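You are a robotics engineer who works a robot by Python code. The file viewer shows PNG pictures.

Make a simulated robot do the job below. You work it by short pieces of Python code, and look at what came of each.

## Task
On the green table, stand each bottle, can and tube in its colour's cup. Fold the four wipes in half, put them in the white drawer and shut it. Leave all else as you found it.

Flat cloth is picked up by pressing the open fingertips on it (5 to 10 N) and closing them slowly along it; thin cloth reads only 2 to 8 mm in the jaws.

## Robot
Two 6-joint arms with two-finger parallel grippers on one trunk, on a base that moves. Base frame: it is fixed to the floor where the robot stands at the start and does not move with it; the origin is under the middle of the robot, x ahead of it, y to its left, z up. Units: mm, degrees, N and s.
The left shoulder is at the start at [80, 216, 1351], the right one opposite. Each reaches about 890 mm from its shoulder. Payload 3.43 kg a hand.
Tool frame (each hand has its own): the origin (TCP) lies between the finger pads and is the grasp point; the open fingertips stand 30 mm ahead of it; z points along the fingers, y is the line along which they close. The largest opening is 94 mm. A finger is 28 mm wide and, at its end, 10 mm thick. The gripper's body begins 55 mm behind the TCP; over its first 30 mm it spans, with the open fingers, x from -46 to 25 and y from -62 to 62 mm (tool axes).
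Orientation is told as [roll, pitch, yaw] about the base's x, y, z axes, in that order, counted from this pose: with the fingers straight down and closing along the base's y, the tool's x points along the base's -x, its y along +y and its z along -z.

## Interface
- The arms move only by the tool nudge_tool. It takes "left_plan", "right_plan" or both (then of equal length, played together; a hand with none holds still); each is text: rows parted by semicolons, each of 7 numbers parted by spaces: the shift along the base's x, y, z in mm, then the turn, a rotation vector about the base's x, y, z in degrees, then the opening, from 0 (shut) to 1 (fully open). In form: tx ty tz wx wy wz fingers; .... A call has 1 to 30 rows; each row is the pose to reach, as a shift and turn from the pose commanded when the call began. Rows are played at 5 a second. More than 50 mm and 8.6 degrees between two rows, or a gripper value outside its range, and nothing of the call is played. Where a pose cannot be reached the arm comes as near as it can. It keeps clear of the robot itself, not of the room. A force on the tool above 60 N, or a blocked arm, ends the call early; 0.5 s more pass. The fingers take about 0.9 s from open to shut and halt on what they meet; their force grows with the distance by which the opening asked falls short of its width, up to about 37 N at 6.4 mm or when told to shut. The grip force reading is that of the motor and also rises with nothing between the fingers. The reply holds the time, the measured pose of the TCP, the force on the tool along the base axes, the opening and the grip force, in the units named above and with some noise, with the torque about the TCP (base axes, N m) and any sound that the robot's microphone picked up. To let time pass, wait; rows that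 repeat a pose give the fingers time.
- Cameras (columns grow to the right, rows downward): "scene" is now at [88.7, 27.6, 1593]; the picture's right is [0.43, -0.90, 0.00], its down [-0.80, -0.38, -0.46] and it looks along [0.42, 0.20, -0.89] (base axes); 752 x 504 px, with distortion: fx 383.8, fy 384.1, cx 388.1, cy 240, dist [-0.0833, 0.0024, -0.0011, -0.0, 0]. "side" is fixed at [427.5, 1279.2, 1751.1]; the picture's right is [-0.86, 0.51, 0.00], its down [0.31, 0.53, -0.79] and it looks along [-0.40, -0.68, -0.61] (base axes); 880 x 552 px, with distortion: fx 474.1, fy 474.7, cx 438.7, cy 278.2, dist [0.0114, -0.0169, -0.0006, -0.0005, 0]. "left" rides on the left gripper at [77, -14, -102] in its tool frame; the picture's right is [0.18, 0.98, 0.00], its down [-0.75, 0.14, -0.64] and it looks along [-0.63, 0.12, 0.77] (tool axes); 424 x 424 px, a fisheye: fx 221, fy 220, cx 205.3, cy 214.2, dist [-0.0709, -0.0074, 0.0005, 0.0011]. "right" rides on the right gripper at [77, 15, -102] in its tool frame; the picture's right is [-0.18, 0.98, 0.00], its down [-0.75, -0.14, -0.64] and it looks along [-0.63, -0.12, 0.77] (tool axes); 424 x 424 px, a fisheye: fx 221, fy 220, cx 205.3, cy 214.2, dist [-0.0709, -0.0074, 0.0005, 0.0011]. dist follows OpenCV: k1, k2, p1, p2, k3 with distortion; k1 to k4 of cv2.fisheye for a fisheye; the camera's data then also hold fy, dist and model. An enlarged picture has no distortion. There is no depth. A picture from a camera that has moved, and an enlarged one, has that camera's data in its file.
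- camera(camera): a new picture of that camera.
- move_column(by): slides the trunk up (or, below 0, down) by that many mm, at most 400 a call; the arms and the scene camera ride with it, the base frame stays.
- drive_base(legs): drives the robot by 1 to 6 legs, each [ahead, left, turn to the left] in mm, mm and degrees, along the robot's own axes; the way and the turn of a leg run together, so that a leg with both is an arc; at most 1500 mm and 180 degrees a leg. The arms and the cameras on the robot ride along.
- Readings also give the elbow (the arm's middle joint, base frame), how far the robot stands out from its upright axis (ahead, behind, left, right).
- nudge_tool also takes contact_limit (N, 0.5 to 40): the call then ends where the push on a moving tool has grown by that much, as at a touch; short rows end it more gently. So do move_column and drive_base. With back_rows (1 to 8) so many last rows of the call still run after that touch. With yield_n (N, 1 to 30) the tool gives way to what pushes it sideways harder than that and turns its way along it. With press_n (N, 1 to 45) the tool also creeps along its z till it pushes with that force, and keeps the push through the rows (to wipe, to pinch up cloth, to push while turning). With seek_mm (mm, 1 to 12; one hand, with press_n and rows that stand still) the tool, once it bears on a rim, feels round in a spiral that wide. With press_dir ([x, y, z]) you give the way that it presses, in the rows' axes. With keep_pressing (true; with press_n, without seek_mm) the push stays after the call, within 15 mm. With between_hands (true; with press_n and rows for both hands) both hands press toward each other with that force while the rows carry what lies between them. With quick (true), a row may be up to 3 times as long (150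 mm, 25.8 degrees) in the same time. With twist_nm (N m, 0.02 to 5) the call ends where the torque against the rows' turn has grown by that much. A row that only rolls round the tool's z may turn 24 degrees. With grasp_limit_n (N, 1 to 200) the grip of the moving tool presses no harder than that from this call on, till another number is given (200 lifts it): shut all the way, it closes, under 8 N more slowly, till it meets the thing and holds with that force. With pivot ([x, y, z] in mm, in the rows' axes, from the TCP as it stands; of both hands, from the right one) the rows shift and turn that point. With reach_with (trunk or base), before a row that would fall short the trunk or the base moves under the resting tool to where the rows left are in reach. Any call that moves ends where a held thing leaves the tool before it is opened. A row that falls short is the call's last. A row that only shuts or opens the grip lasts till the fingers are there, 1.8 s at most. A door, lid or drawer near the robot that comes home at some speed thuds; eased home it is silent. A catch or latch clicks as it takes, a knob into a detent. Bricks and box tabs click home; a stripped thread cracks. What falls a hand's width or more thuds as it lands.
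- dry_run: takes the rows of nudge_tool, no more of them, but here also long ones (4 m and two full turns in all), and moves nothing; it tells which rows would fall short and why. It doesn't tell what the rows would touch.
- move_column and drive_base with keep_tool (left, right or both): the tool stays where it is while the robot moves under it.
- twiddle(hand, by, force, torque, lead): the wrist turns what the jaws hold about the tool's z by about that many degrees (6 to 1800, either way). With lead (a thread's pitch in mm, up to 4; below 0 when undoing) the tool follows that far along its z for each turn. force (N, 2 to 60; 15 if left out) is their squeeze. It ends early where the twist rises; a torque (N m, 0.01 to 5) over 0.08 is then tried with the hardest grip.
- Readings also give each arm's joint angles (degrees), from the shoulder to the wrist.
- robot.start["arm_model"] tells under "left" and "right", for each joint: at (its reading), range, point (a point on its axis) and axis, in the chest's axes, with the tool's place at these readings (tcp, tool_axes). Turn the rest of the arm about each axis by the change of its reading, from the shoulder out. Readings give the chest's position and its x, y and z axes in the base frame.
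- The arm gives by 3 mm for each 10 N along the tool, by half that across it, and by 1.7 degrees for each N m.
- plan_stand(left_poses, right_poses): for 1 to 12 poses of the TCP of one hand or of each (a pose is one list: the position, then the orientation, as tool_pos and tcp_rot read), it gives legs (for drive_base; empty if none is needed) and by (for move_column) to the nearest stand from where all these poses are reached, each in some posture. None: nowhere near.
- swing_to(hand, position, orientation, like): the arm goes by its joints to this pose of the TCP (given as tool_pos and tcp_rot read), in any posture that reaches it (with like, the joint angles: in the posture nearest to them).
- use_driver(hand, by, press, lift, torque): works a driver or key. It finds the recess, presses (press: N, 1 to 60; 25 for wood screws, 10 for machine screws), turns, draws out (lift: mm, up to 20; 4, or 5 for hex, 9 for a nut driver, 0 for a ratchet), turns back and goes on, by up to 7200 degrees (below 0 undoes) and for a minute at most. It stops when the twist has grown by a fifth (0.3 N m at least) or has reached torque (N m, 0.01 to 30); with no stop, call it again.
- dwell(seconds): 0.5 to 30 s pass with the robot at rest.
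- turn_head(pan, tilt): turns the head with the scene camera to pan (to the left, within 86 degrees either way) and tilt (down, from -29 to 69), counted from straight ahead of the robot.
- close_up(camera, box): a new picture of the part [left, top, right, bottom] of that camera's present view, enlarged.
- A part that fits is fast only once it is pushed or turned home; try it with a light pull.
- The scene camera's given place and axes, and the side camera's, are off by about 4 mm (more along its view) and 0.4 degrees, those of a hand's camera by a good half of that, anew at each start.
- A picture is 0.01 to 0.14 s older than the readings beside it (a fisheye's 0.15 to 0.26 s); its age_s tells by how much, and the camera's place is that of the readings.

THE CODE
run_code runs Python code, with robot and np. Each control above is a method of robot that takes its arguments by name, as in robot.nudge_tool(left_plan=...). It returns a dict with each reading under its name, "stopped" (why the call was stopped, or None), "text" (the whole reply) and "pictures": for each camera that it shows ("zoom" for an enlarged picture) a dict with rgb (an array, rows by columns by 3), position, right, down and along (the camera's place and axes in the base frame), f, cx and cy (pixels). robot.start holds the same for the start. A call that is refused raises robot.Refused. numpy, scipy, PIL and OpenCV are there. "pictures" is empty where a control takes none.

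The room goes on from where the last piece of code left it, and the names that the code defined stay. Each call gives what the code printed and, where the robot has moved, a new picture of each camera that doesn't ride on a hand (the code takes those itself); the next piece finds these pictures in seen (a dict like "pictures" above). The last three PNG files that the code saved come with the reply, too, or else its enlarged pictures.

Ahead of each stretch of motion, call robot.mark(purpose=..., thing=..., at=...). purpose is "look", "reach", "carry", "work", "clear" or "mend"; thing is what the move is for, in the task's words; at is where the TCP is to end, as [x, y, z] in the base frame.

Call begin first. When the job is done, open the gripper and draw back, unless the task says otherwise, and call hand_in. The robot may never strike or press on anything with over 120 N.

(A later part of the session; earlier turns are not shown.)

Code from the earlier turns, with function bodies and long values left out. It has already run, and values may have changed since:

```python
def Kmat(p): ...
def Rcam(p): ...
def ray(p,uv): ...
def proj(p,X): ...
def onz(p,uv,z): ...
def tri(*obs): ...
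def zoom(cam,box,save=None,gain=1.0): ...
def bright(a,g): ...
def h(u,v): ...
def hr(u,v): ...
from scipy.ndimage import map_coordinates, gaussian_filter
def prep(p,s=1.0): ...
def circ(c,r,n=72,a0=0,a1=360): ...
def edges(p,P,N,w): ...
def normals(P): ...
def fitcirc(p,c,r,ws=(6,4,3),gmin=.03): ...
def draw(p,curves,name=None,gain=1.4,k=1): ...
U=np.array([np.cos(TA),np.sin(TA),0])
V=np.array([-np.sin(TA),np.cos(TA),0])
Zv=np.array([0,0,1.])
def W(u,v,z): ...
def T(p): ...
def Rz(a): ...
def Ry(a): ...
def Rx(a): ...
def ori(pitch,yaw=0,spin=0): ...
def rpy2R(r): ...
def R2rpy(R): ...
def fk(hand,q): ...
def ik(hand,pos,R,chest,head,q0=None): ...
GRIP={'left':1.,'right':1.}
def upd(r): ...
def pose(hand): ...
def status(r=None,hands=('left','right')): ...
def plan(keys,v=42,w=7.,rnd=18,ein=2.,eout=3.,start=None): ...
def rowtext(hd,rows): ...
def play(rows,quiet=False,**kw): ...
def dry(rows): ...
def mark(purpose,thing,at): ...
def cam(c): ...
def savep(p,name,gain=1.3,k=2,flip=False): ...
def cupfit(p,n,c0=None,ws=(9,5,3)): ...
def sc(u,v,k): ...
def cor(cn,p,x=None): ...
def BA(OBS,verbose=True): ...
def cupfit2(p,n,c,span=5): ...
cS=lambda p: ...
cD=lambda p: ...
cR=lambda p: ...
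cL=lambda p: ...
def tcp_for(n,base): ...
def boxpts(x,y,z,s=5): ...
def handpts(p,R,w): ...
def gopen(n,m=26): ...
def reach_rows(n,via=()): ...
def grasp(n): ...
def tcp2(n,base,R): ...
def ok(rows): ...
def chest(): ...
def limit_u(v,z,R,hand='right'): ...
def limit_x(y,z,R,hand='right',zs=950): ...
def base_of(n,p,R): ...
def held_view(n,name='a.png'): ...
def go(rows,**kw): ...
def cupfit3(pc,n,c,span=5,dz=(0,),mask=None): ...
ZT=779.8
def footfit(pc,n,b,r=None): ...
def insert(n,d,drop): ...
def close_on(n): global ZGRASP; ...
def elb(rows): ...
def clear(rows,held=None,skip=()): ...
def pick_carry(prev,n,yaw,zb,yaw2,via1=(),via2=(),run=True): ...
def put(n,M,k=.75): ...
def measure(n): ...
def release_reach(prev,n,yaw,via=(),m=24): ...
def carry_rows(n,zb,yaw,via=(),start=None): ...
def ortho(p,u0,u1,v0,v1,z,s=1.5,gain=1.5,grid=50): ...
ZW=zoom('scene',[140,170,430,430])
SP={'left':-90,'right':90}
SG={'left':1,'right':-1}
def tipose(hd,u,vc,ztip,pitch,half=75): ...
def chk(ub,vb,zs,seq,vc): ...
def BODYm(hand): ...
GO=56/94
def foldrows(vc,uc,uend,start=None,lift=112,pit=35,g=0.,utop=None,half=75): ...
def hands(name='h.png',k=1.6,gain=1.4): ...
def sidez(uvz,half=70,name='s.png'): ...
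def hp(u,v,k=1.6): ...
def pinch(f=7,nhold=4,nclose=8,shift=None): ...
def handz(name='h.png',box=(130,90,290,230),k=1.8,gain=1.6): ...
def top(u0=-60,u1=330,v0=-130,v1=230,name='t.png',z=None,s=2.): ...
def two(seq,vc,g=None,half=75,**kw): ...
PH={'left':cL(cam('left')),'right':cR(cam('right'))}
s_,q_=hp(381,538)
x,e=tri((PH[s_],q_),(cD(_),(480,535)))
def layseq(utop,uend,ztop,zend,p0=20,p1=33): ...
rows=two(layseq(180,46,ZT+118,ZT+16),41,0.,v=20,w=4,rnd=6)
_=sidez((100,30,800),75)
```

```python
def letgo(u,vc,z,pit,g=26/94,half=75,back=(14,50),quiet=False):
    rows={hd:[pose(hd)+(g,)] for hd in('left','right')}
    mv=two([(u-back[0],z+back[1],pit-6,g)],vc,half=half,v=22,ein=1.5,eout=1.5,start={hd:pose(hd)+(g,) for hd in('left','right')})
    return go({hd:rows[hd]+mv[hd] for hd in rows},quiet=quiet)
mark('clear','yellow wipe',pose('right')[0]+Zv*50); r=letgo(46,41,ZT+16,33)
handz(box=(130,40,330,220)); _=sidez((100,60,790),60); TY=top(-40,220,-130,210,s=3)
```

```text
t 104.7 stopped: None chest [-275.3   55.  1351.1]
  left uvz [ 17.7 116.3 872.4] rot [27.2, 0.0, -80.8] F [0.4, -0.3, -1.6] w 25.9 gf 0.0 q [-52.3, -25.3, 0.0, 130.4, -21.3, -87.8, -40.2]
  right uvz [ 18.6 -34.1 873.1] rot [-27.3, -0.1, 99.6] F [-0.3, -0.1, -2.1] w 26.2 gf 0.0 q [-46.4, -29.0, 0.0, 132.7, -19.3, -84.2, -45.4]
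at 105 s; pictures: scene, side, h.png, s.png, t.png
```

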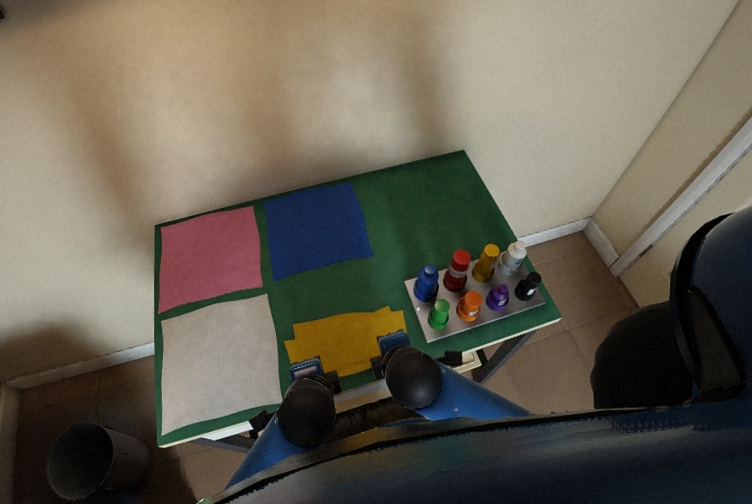

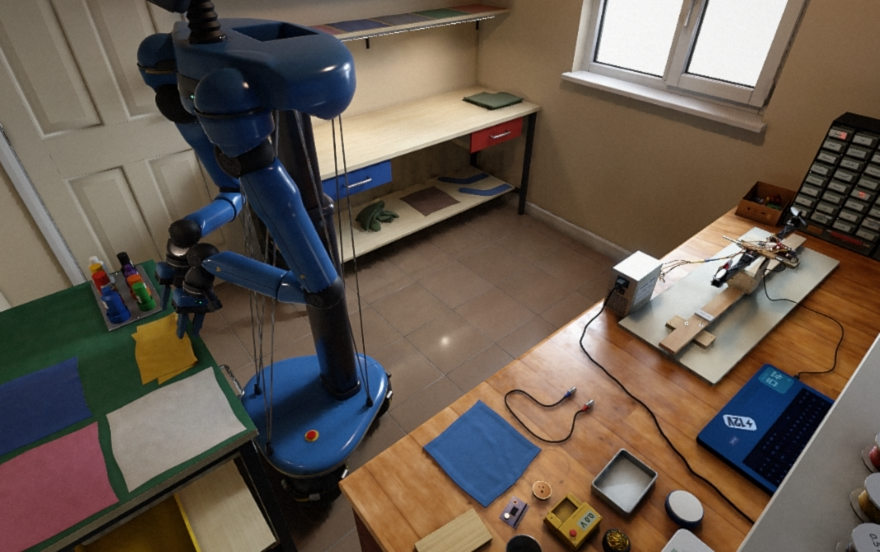

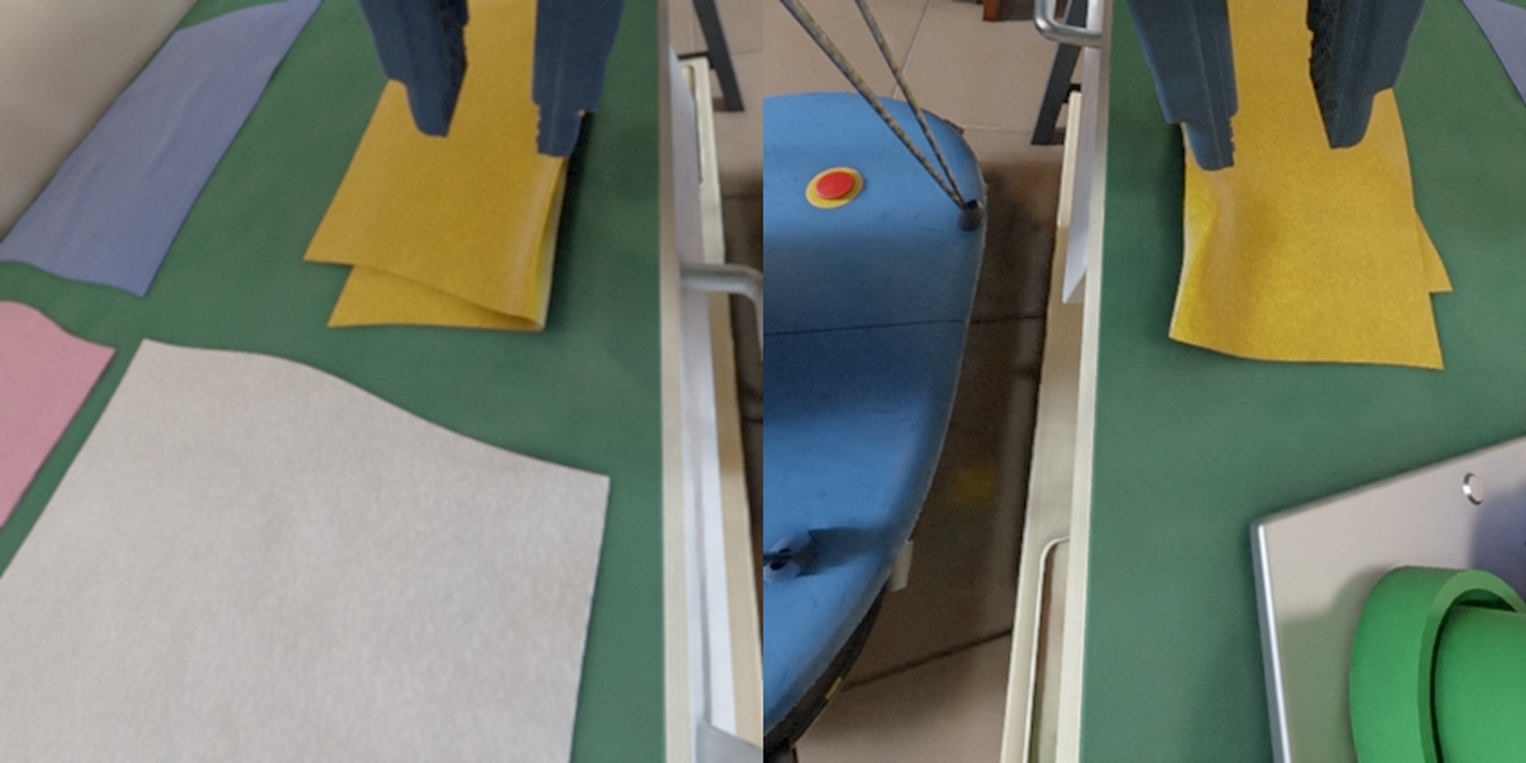

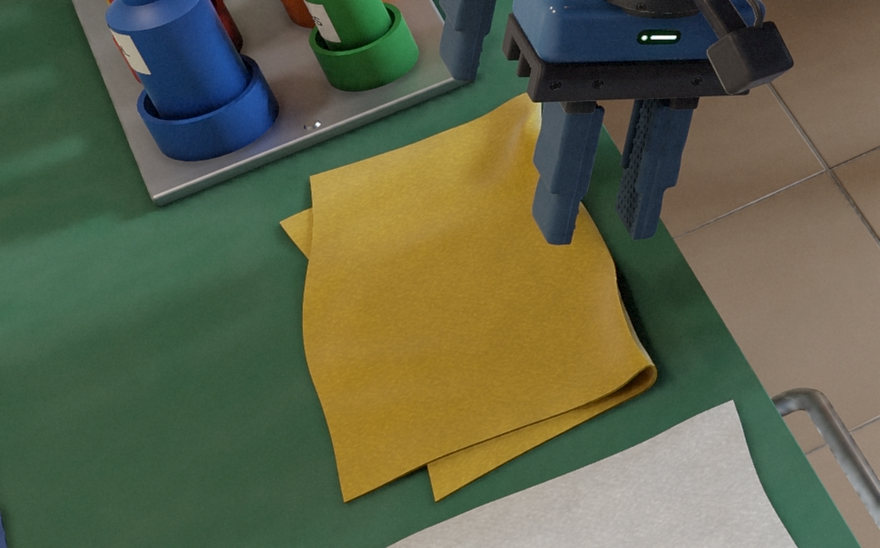

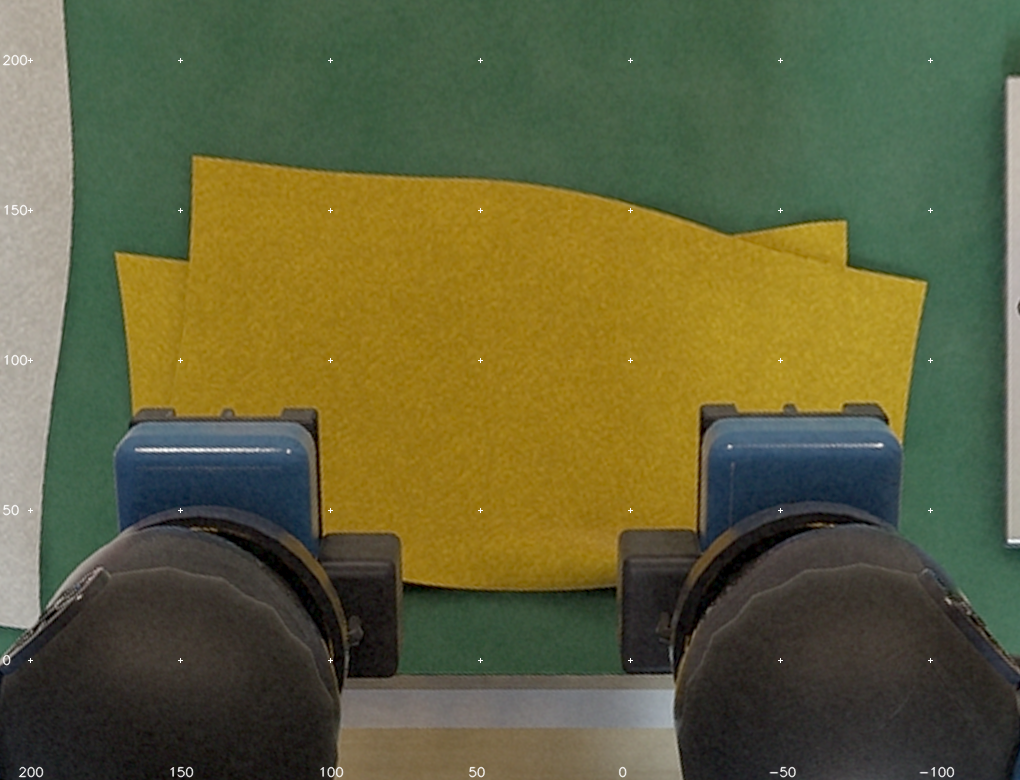

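```python
Rv=ori(0,0,0)
def tp(u,v,ztip,R): return W(u,v,ztip)-30*R[:,2]
rows=plan({'left':[(tp(140,113,ZT+50,ori(6,0,-14)),ori(6,0,-14),48/94),(tp(160,111,ZT+10,Rv),Rv,50/94)]},w=8,v=36)
mark('mend','yellow wipe',rows['left'][-1][0]); r=go(rows)
def pinch1(hd,shift=np.zeros(3),f=7,nhold=3,nclose=6):
    p,R=pose(hd); g0=GRIP[hd]; gs=[g0]*nhold+list(np.linspace(g0,12/94,nclose)[1:])+[0,0]
    return play({hd:[(p+shift*(1-g/g0),R,g) for g in gs]},press_n=f)
savep(cam('left'),'a.png',flip=True)
r=pinch1('left',shift=-V*12)
savep(zoom('left',(130,70,290,230)),'b.png',flip=True,gain=1.6); _=sidez((120,80,790),60)
```

```text
t 107.9 stopped: None chest [-275.2   54.7 1351.1]
  left uvz [160.9 110.7 819.6] rot [0.2, -0.1, 9.4] F [0.8, 0.6, -0.5] w 49.9 gf 0.1 q [-24.2, 5.5, 0.0, 96.7, -0.2, -102.1, 24.4]
t 110.1 stopped: None chest [-275.6   56.  1351.1]
  left uvz [160.7 101.1 811.6] rot [0.5, 0.1, 9.4] F [0.1, 6.9, 8.1] w 2.6 gf 9.6 q [-25.7, 6.4, 0.0, 94.2, -0.5, -100.9, 25.9]
at 110 s; pictures: scene, side, a.png, b.png, s.png
```

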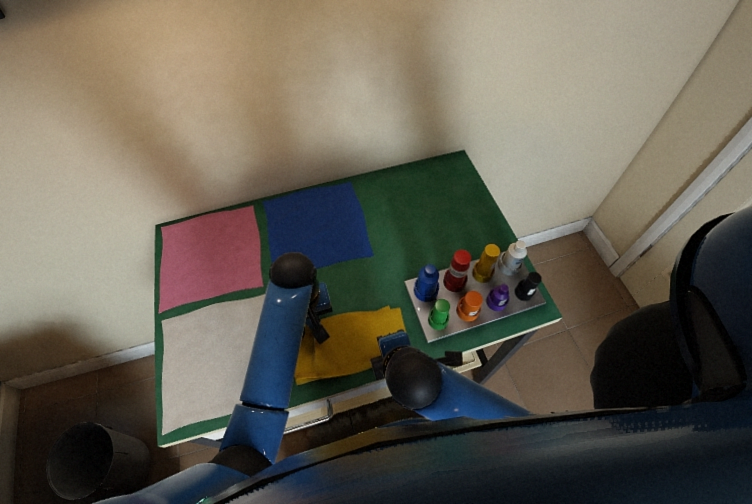

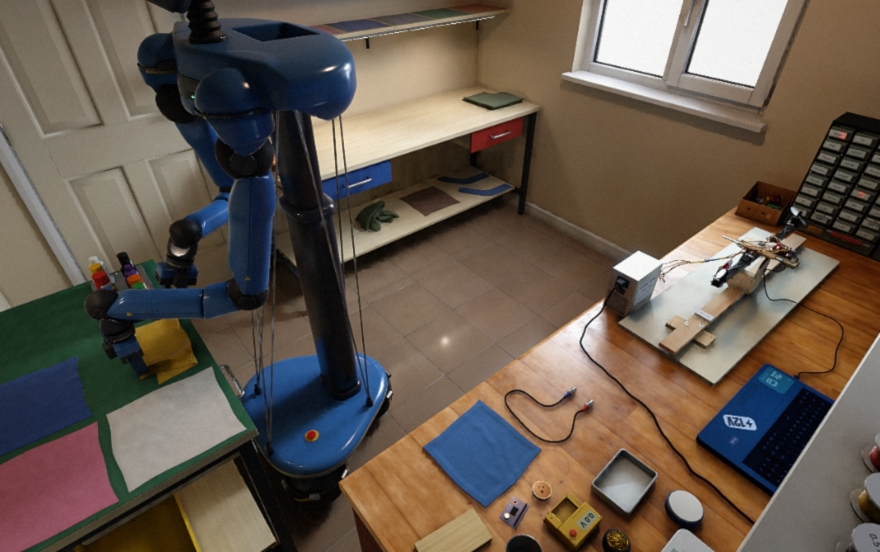

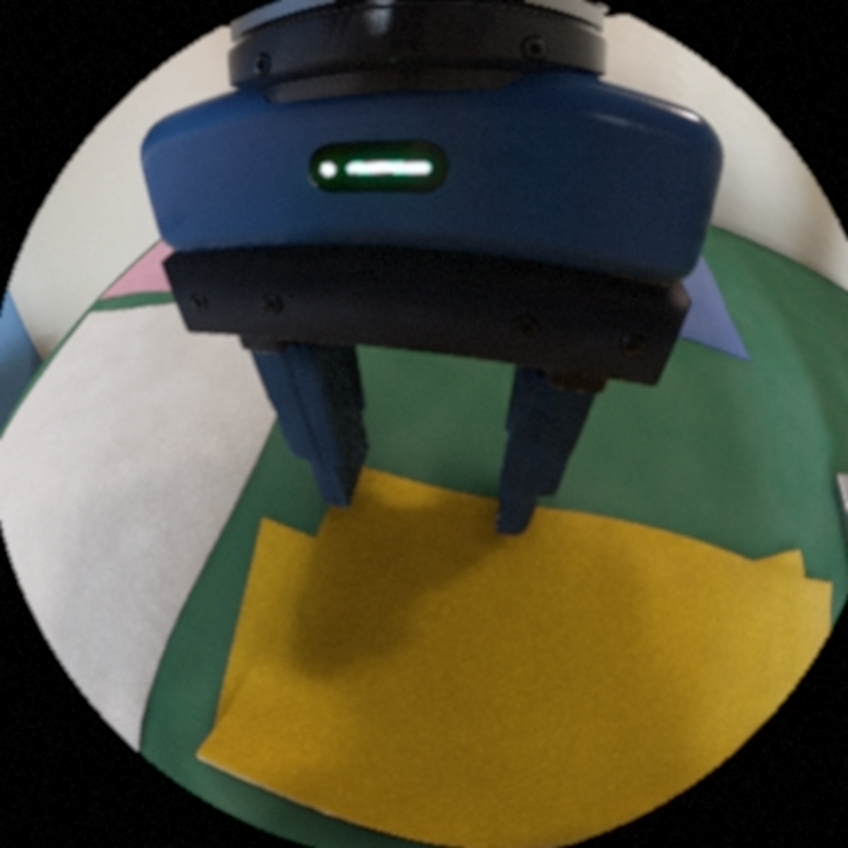

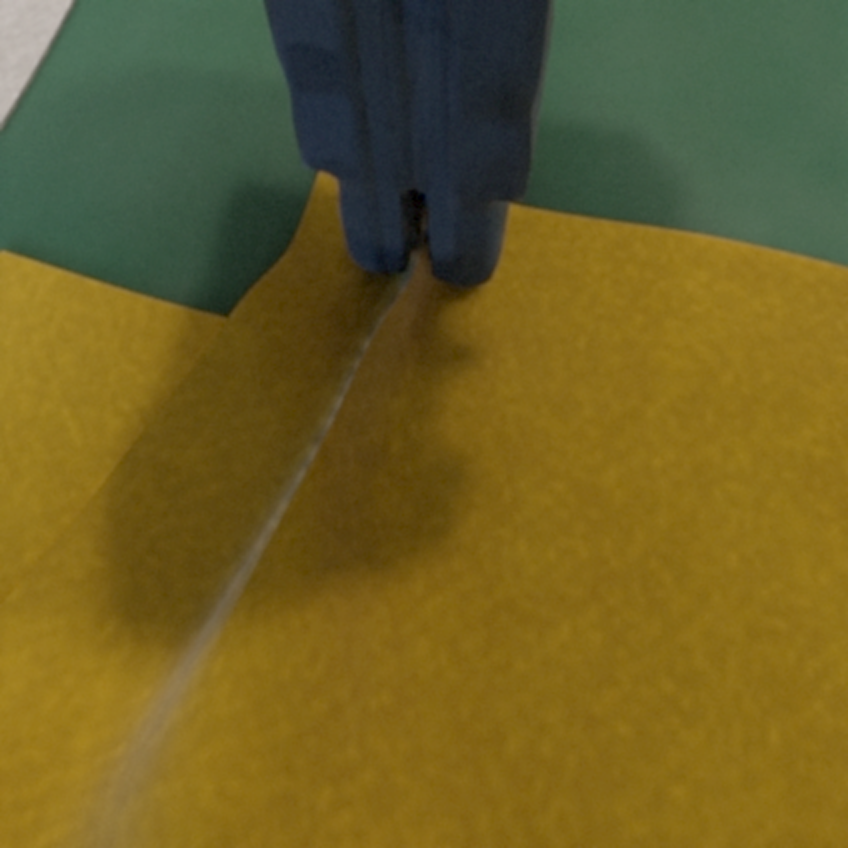

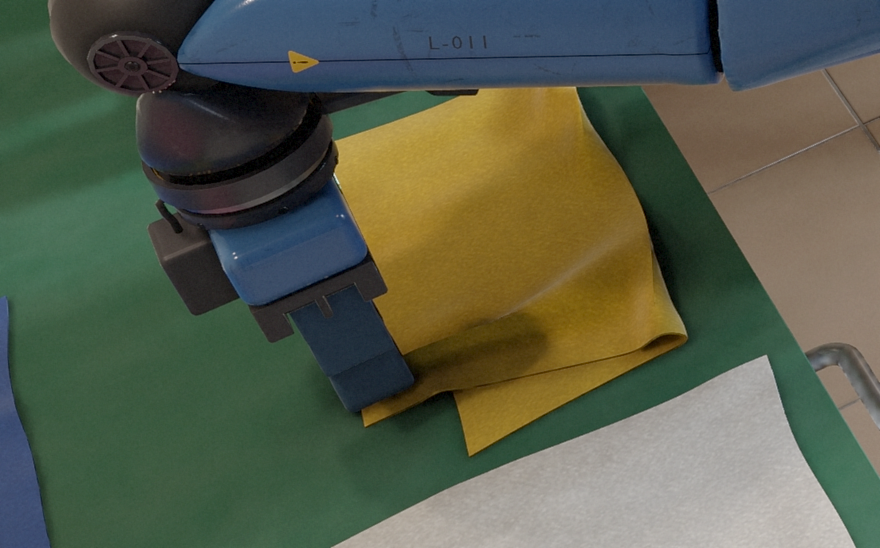

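```python
R8=ori(6)
rows=plan({'left':[(tp(142,94,ZT+42,ori(3)),ori(3),0),(tp(104,94,ZT+60,R8),R8,0),(tp(110,107,ZT+34,ori(3)),ori(3),0),(tp(124,114,ZT+9,Rv),Rv,0)]},v=17,rnd=9)
print(len(rows['left']))
mark('mend','yellow wipe',rows['left'][-1][0]); r=go(rows)
savep(cam('left'),'a.png',flip=True); _=sidez((100,60,790),60); TY=top(-40,220,-130,210,s=3)
```

```text
12
t 112.8 stopped: None chest [-275.3   54.9 1351.1]
  left uvz [124.2 111.2 815.9] rot [-0.6, 0.0, 9.2] F [-0.6, 0.0, -0.1] w 2.6 gf 8.6 q [-26.1, 0.1, 0.0, 102.3, 0.5, -102.2, 26.2]
at 113 s; pictures: scene, side, a.png, s.png, t.png
```

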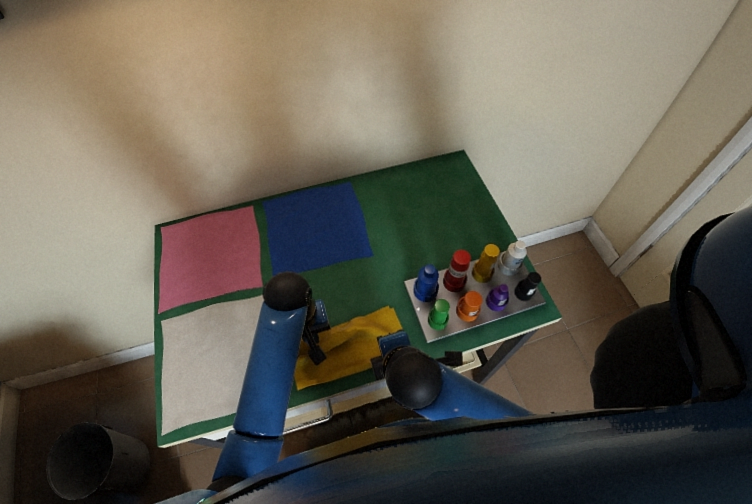

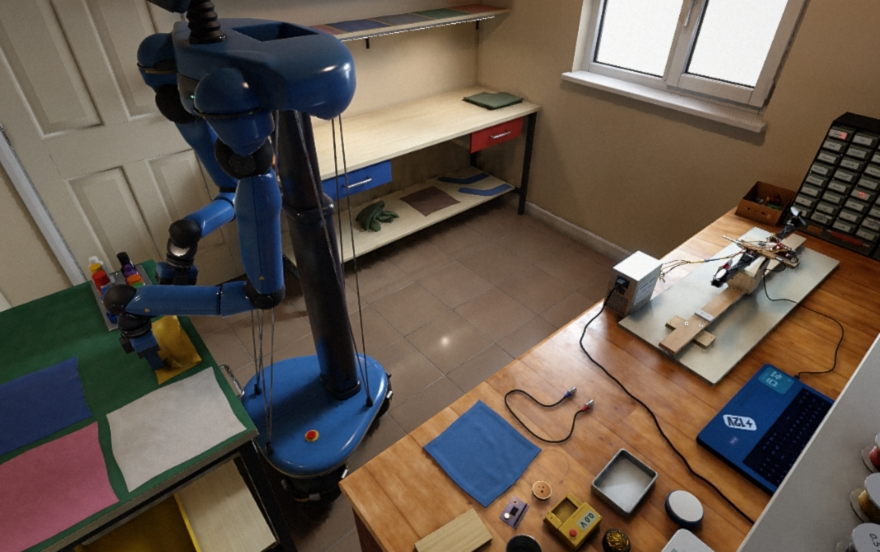

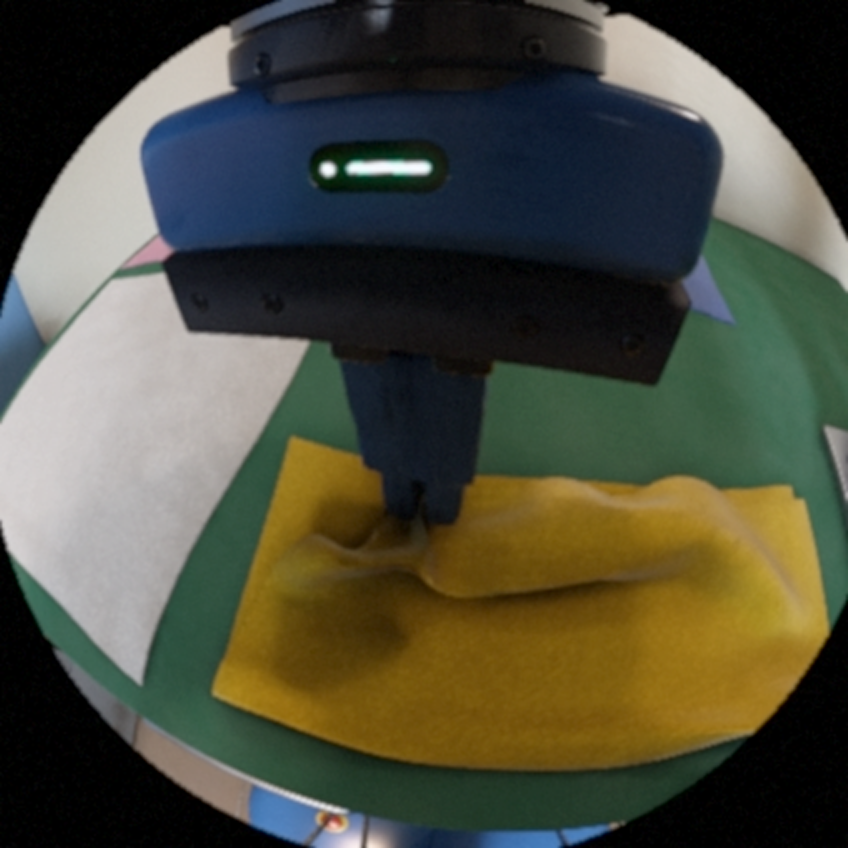

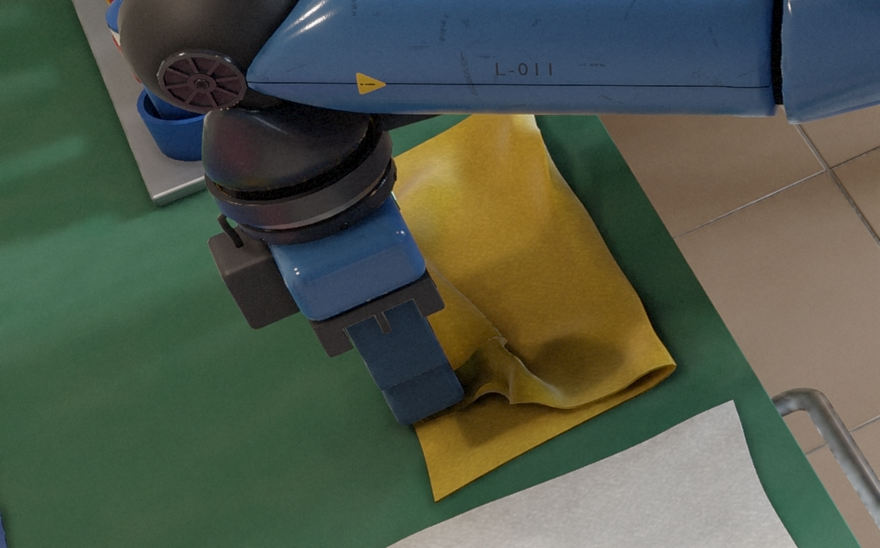

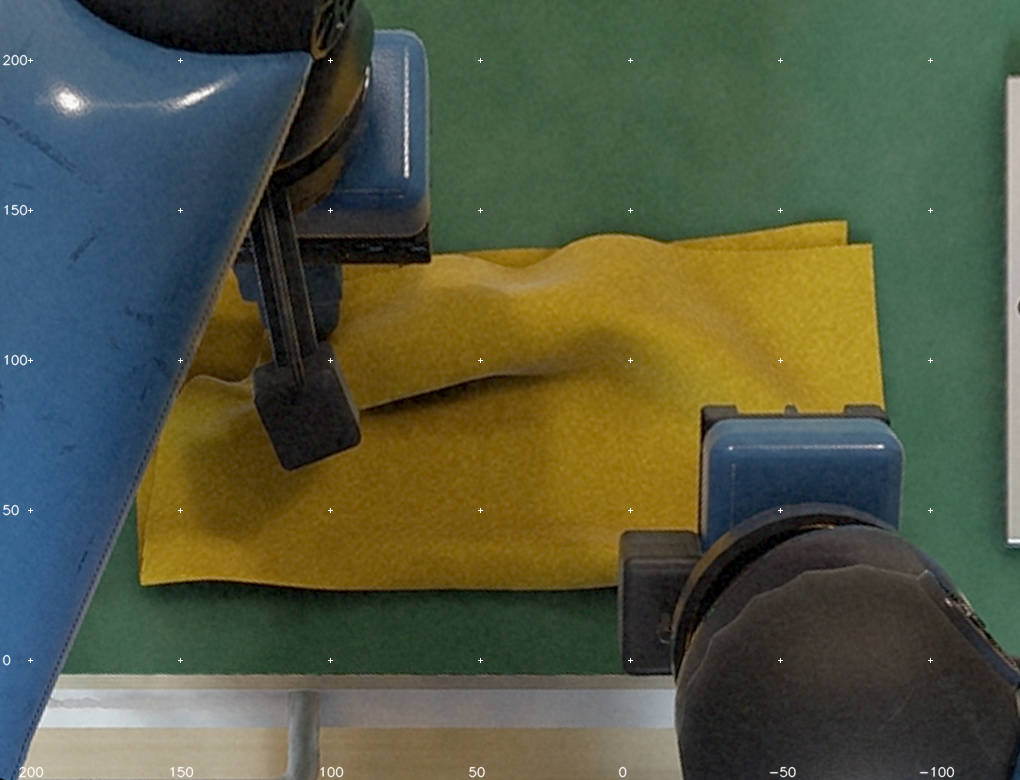

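```python
rows=plan({'left':[(tp(136,120,ZT+13,Rv),Rv,0),(tp(146,128,ZT+7,Rv),Rv,0)]},v=10,rnd=4,ein=1,eout=1)
r=go(rows); savep(cam('left'),'a.png',flip=True,k=1.6)
p,R=pose('left')
rows={'left':[(p+V*2,R,12/94),(p+V*5,R,24/94),(p+V*8,R,34/94),(p+V*9,R,40/94),(p+V*9,R,40/94)]+plan({'left':[(p+V*9+Zv*55+U*10,ori(5),44/94)]},v=25,ein=1,eout=1.5,start={'left':(p+V*9,R,40/94)})['left']}
mark('clear','yellow wipe',rows['left'][-1][0]); r=go(rows)
savep(cam('left'),'b.png',flip=True); _=sidez((100,60,790),60)
```

```text
t 114.0 stopped: None chest [-275.3   54.9 1351.1]
  left uvz [145.1 128.3 816.1] rot [-0.1, -0.1, 9.2] F [0.3, -0.6, -2.1] w 2.6 gf 8.9 q [-22.5, 2.0, 0.0, 100.2, 0.1, -102.0, 22.5]
t 116.3 stopped: None chest [-275.3   54.8 1351.1]
  left uvz [155.2 136.9 871.7] rot [0.3, -5.1, 9.1] F [1.1, 1.2, -2.2] w 43.7 gf 0.1 q [-22.0, 2.1, 0.0, 110.1, -2.3, -107.5, 21.1]
at 116 s; pictures: scene, side, a.png, b.png, s.png
```

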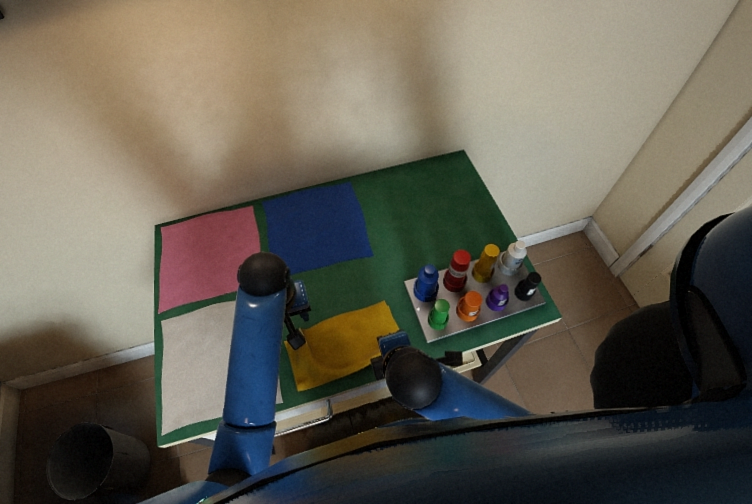

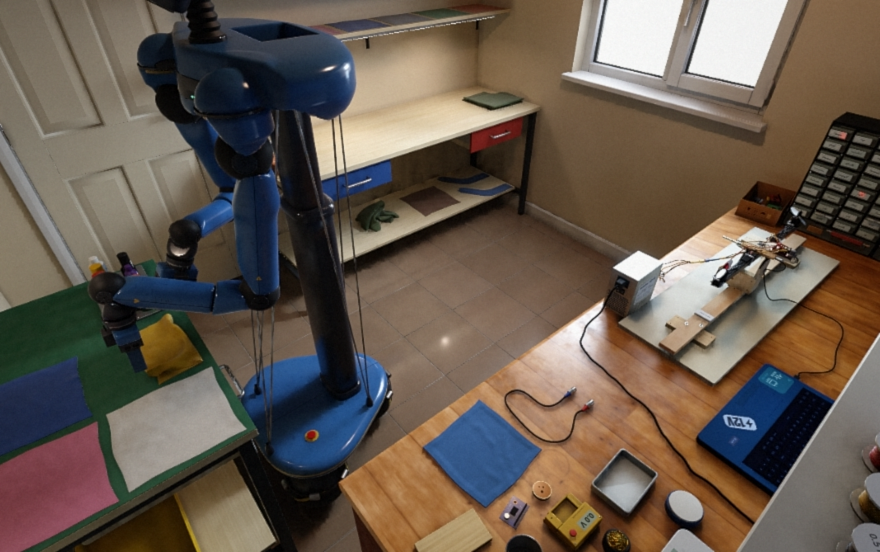

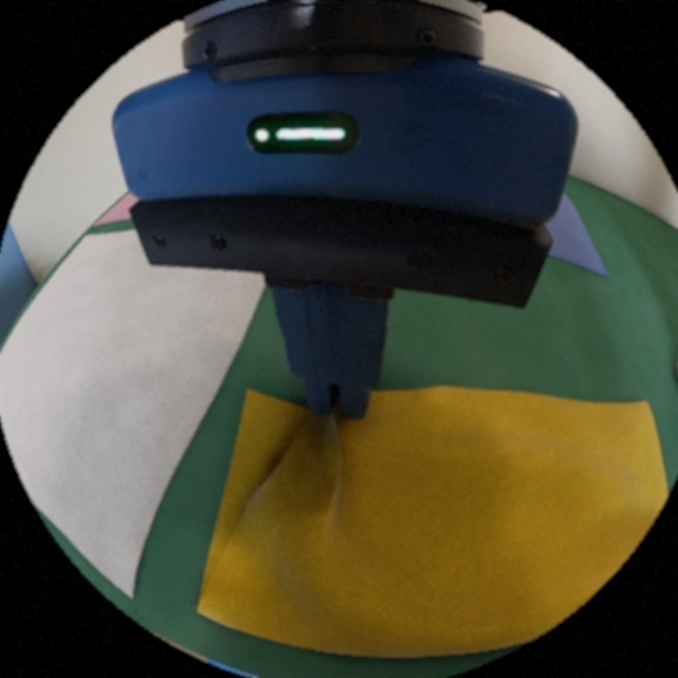

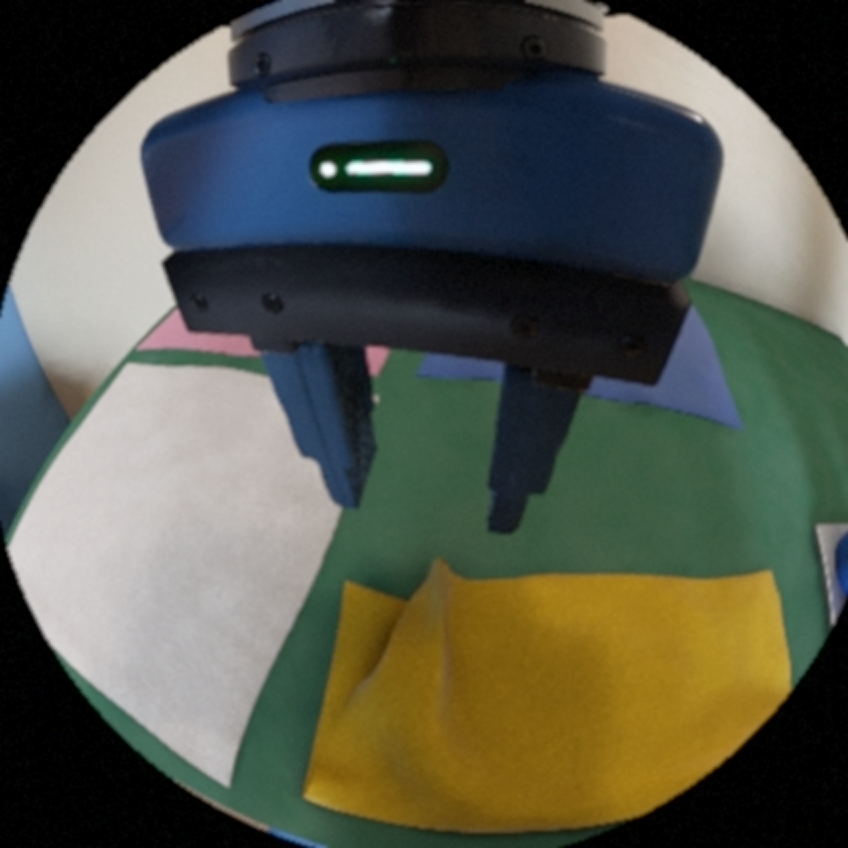

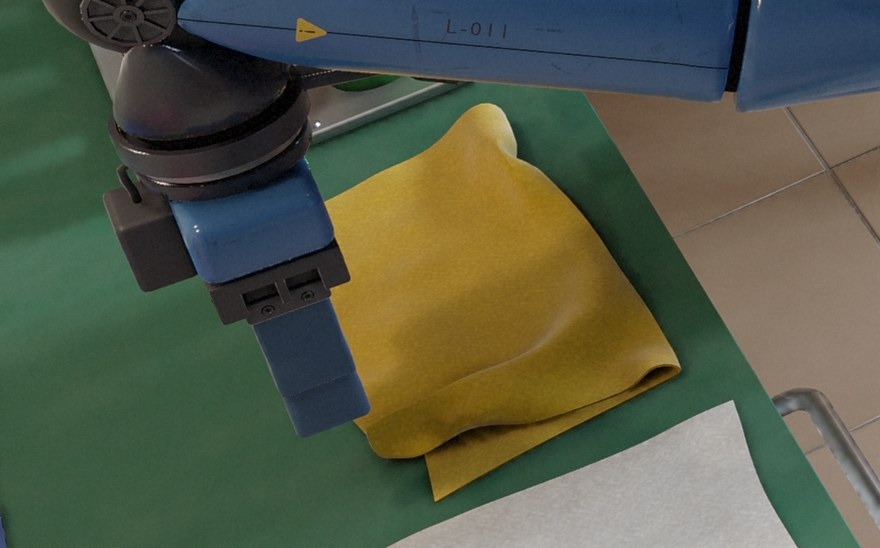

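```python
def edge_u(p,v,u0,w=16,z=None):
    z=ZT+1.5 if z is None else z; us=np.arange(u0-w,u0+w,.25); F=prep(p)
    a=0
    for dv in(-6,-3,0,3,6):
        P=proj(p,[W(u,v+dv,z) for u in us]); a=a+np.stack([map_coordinates(F[...,k],[P[:,1],P[:,0]],order=1) for k in range(3)],-1)
    g=np.linalg.norm(a[8:]-a[:-8],axis=1); return us[4:-4][g.argmax()]
pz=cS(ZW)
for nm,uc,vc in[('yellow',142,41),('white',142,315),('blue',415,41),('pink',415,315)]:
    o=[]
    for dv in(85,75,0,-75,-85):
        a,b=edge_u(pz,vc+dv,uc-124,10),edge_u(pz,vc+dv,uc+124,9); o.append((a,b,(a+b)/2))
    print(nm,np.array(o).tolist())
for zs in(1271,1261,1251):
    print(zs); chk(-275,55,zs,[('pinch',406,782,0),('top',330,898,20),('end',200,797,33)],41)
```

```text
yellow [[21.25, 266.75, 144.0], [21.5, 267.0, 144.25], [18.75, 271.75, 145.25], [16.5, 262.5, 139.5], [15.0, 262.0, 138.5]]
white [[10.25, 266.5, 138.375], [9.0, 266.75, 137.875], [18.5, 272.25, 145.375], [16.25, 262.75, 139.5], [15.25, 262.0, 138.625]]
blue [[292.5, 538.75, 415.625], [292.75, 539.25, 416.0], [291.0, 543.5, 417.25], [288.0, 534.75, 411.375], [286.5, 533.75, 410.125]]
pink [[292.75, 538.5, 415.625], [293.5, 538.5, 416.0], [290.5, 543.5, 417.0], [288.25, 534.5, 411.375], [287.0, 535.0, 411.0]]
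1271
   left pinch [-14.4  51.3  35.1   0.  -86.4 -75.6] err 0.0 elbow [ 376.2  139.4 -197.3] wrist [ 681.   61. -254.]
   left top [ -19.2   26.   100.    -6.7 -107.   -73.9] err 0.0 elbow [ 261.5  152.5 -309.1] wrist [ 524.6   61.  -152.2]
   left end [-30.1  -5.7 118.1 -15.9 -83.4 -62.2] err 0.0 elbow [  80.8  215.1 -364. ] wrist [ 347.    61.  -276.9]
1261
   left pinch [-14.4  50.7  38.1   0.  -88.8 -75.6] err 0.0 elbow [ 374.2  139.9 -200.5] wrist [ 681.   61. -244.]
   left top [ -19.2   26.8  100.7   -6.8 -108.5  -74.1] err 0.0 elbow [ 265.5  151.1 -306.4] wrist [ 524.6   61.  -142.2]
   left end [-30.1  -5.2 119.5 -15.9 -85.2 -62.7] err 0.0 elbow [  83.4  213.6 -364. ] wrist [ 347.    61.  -266.9]
1251
   left pinch [-14.4  50.3  40.7   0.  -91.  -75.6] err 0.0 elbow [ 372.8  140.3 -202.6] wrist [ 681.   61. -234.]
   left top [ -19.2   27.7  101.4   -6.9 -110.   -74.3] err 0.0 elbow [ 269.7  149.6 -303.6] wrist [ 524.6   61.  -132.2]
   left end [-30.1  -4.7 120.9 -15.8 -87.  -63.2] err 0.0 elbow [  86.3  211.9 -364. ] wrist [ 347.    61.  -256.9]
at 116 s; pictures: none, as the robot has not moved
```

```python
DU={'left':2.3,'right':-2.3}
def tipose(hd,u,vc,ztip,pitch,half=75):
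    R=ori(pitch,0,SP[hd]); return W(u+DU[hd],vc+SG[hd]*half,ztip)-30*R[:,2],R
keys={'left':[(W(240,125,925),ori(14,0,-45),.55),tipose('left',375,41,ZT+112,12)+(GO,)],
      'right':[(W(170,-30,925),ori(22,0,90),.45),tipose('right',375,41,ZT+112,12)+(GO,)]}
rows=plan(keys,w=8); print(len(rows['left']),clear(rows['right']))
mark('reach','blue wipe',tipose('right',405,41,ZT+10,0)[0]); r=go(rows)
r=upd(robot.move_column(by=-65)); status(r)
rows=two([(405.2,ZT+10,0)],41,GO,v=24,w=4); r=go(rows)
hands()
```

```text
14 (95.2, 'blue', 11)
t 120.0 stopped: None chest [-275.1   54.8 1351.1]
  left uvz [371.3 116.3 920.3] rot [11.8, 0.2, -80.5] F [0.1, -0.8, -1.4] w 56.9 gf 0.0 q [-16.4, 33.6, 0.0, 72.4, -3.6, -94.7, -73.9]
  right uvz [366.9 -33.7 921.3] rot [-11.8, 0.0, 99.1] F [-0.1, -0.1, -0.5] w 57.1 gf 0.1 q [-13.8, 31.6, 0.0, 75.9, -2.8, -96.0, -76.7]
t 121.4 stopped: None chest [-275.2   54.8 1285.8]
  left uvz [371.2 116.8 855.9] rot [11.8, 0.2, -80.5] F [0.5, 1.3, -0.3] w 56.9 gf 0.1 q [-16.4, 33.5, 0.0, 72.6, -3.6, -94.8, -74.0]
  right uvz [366.9 -33.5 856.6] rot [-11.9, 0.0, 99.1] F [1.2, 1.0, -1.2] w 57.1 gf 0.0 q [-13.9, 31.7, 0.0, 75.9, -2.8, -96.0, -76.6]
t 123.0 stopped: None chest [-275.1   54.9 1285.8]
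  left uvz [407.8 116.2 819.7] rot [0.2, -0.2, -80.9] F [0.0, -0.8, -1.1] w 56.9 gf 0.0 q [-14.2, 52.1, 0.0, 32.4, 0.2, -84.2, -75.9]
  right uvz [403.2 -34.  820. ] rot [0.0, 0.0, 99.1] F [1.7, 2.3, -0.4] w 57.1 gf 0.0 q [-12.1, 48.5, 0.0, 39.4, 0.0, -87.9, -77.9]
at 123 s; pictures: scene, side, h.png
```

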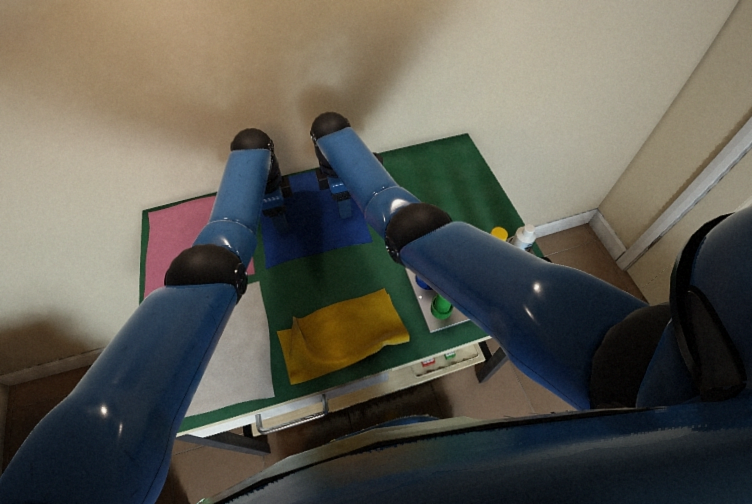

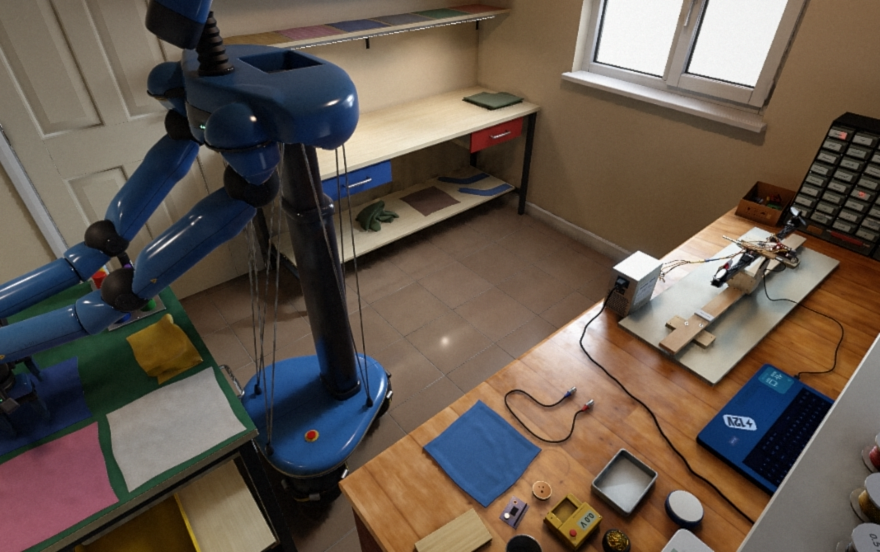

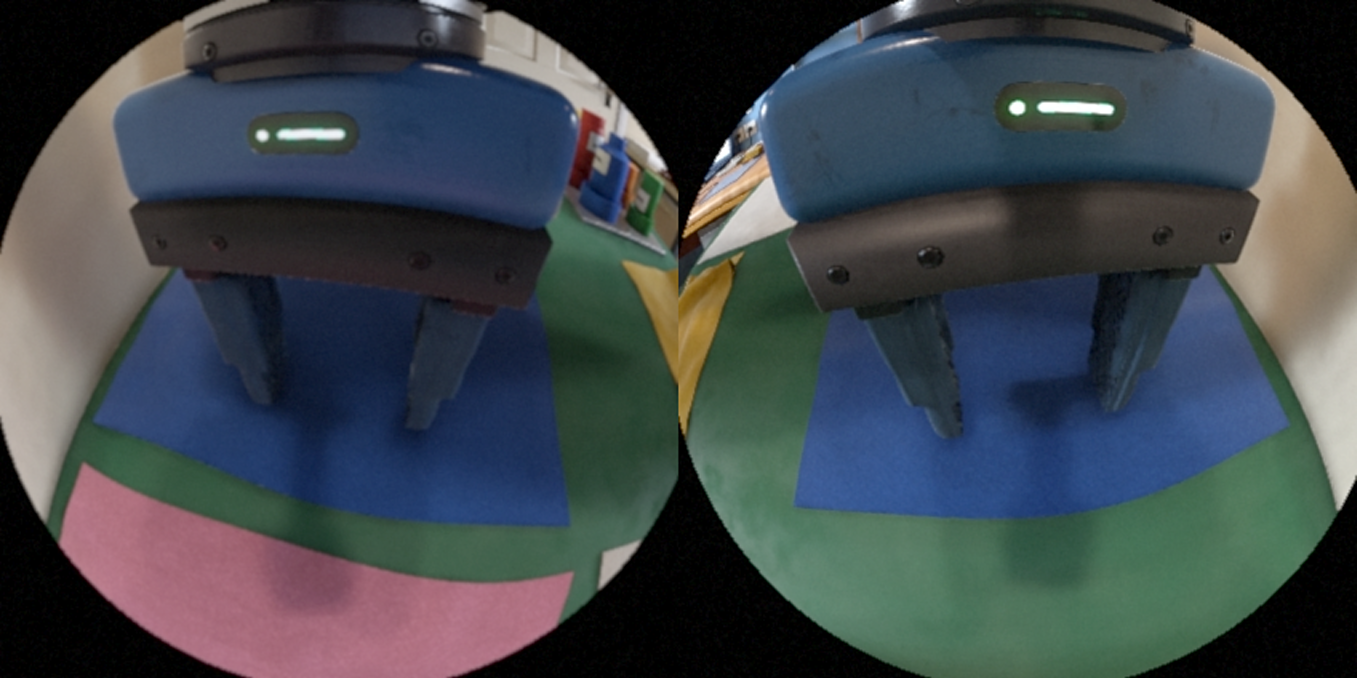

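```python
PH={'left':cL(cam('left')),'right':cR(cam('right'))}
for uv in[(94,423),(570,526),(795,506),(1289,427)]:
    s_,q_=hp(*uv); print(s_,T(onz(PH[s_],q_,ZT+1.5)))
def pinch(f=7,nhold=4,nclose=7,shift=np.zeros(3),dz=.25):
    rows={}
    for hd in('left','right'):
        p,R=pose(hd); g0=GRIP[hd]; gs=[g0]*nhold+list(np.linspace(g0,12/94,nclose)[1:])+[0,0,0]
        rows[hd]=[(p+shift*(1-g/g0)-Zv*dz*min(i+1,nhold+nclose),R,g) for i,g in enumerate(gs)]
    return play(rows,press_n=f)
mark('work','blue wipe',pose('right')[0]-Zv*8); r=pinch()
handz(gain=2.); _t=top(250,560,-130,210)
```

```text
left [541.  164.6 781.3]
left [295.3 171.7 781.3]
right [286.4 -77.5 781.3]
right [538.9 -86.4 781.3]
t 126.6 stopped: stopped in row 9 (left hand): the held thing left the tool; the commanded pose is now the measured one chest [-276.    55.  1285.6]
  left uvz [408.2 114.9 811.6] rot [0.1, -0.1, -81.0] F [1.3, 0.1, -0.5] w 19.4 gf 0.0 q [-14.3, 54.0, 0.0, 27.0, 0.1, -80.8, -75.8]
  right uvz [402.6 -33.9 811.6] rot [0.0, -0.1, 99.2] F [0.6, 1.0, 1.4] w 18.7 gf 0.3 q [-12.0, 49.0, 0.0, 36.9, 0.1, -85.9, -78.0]
  ! stopped in row 9 (left hand): the held thing left the tool; the commanded pose is now the measured one
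at 127 s; pictures: scene, side, h.png, t.png
```

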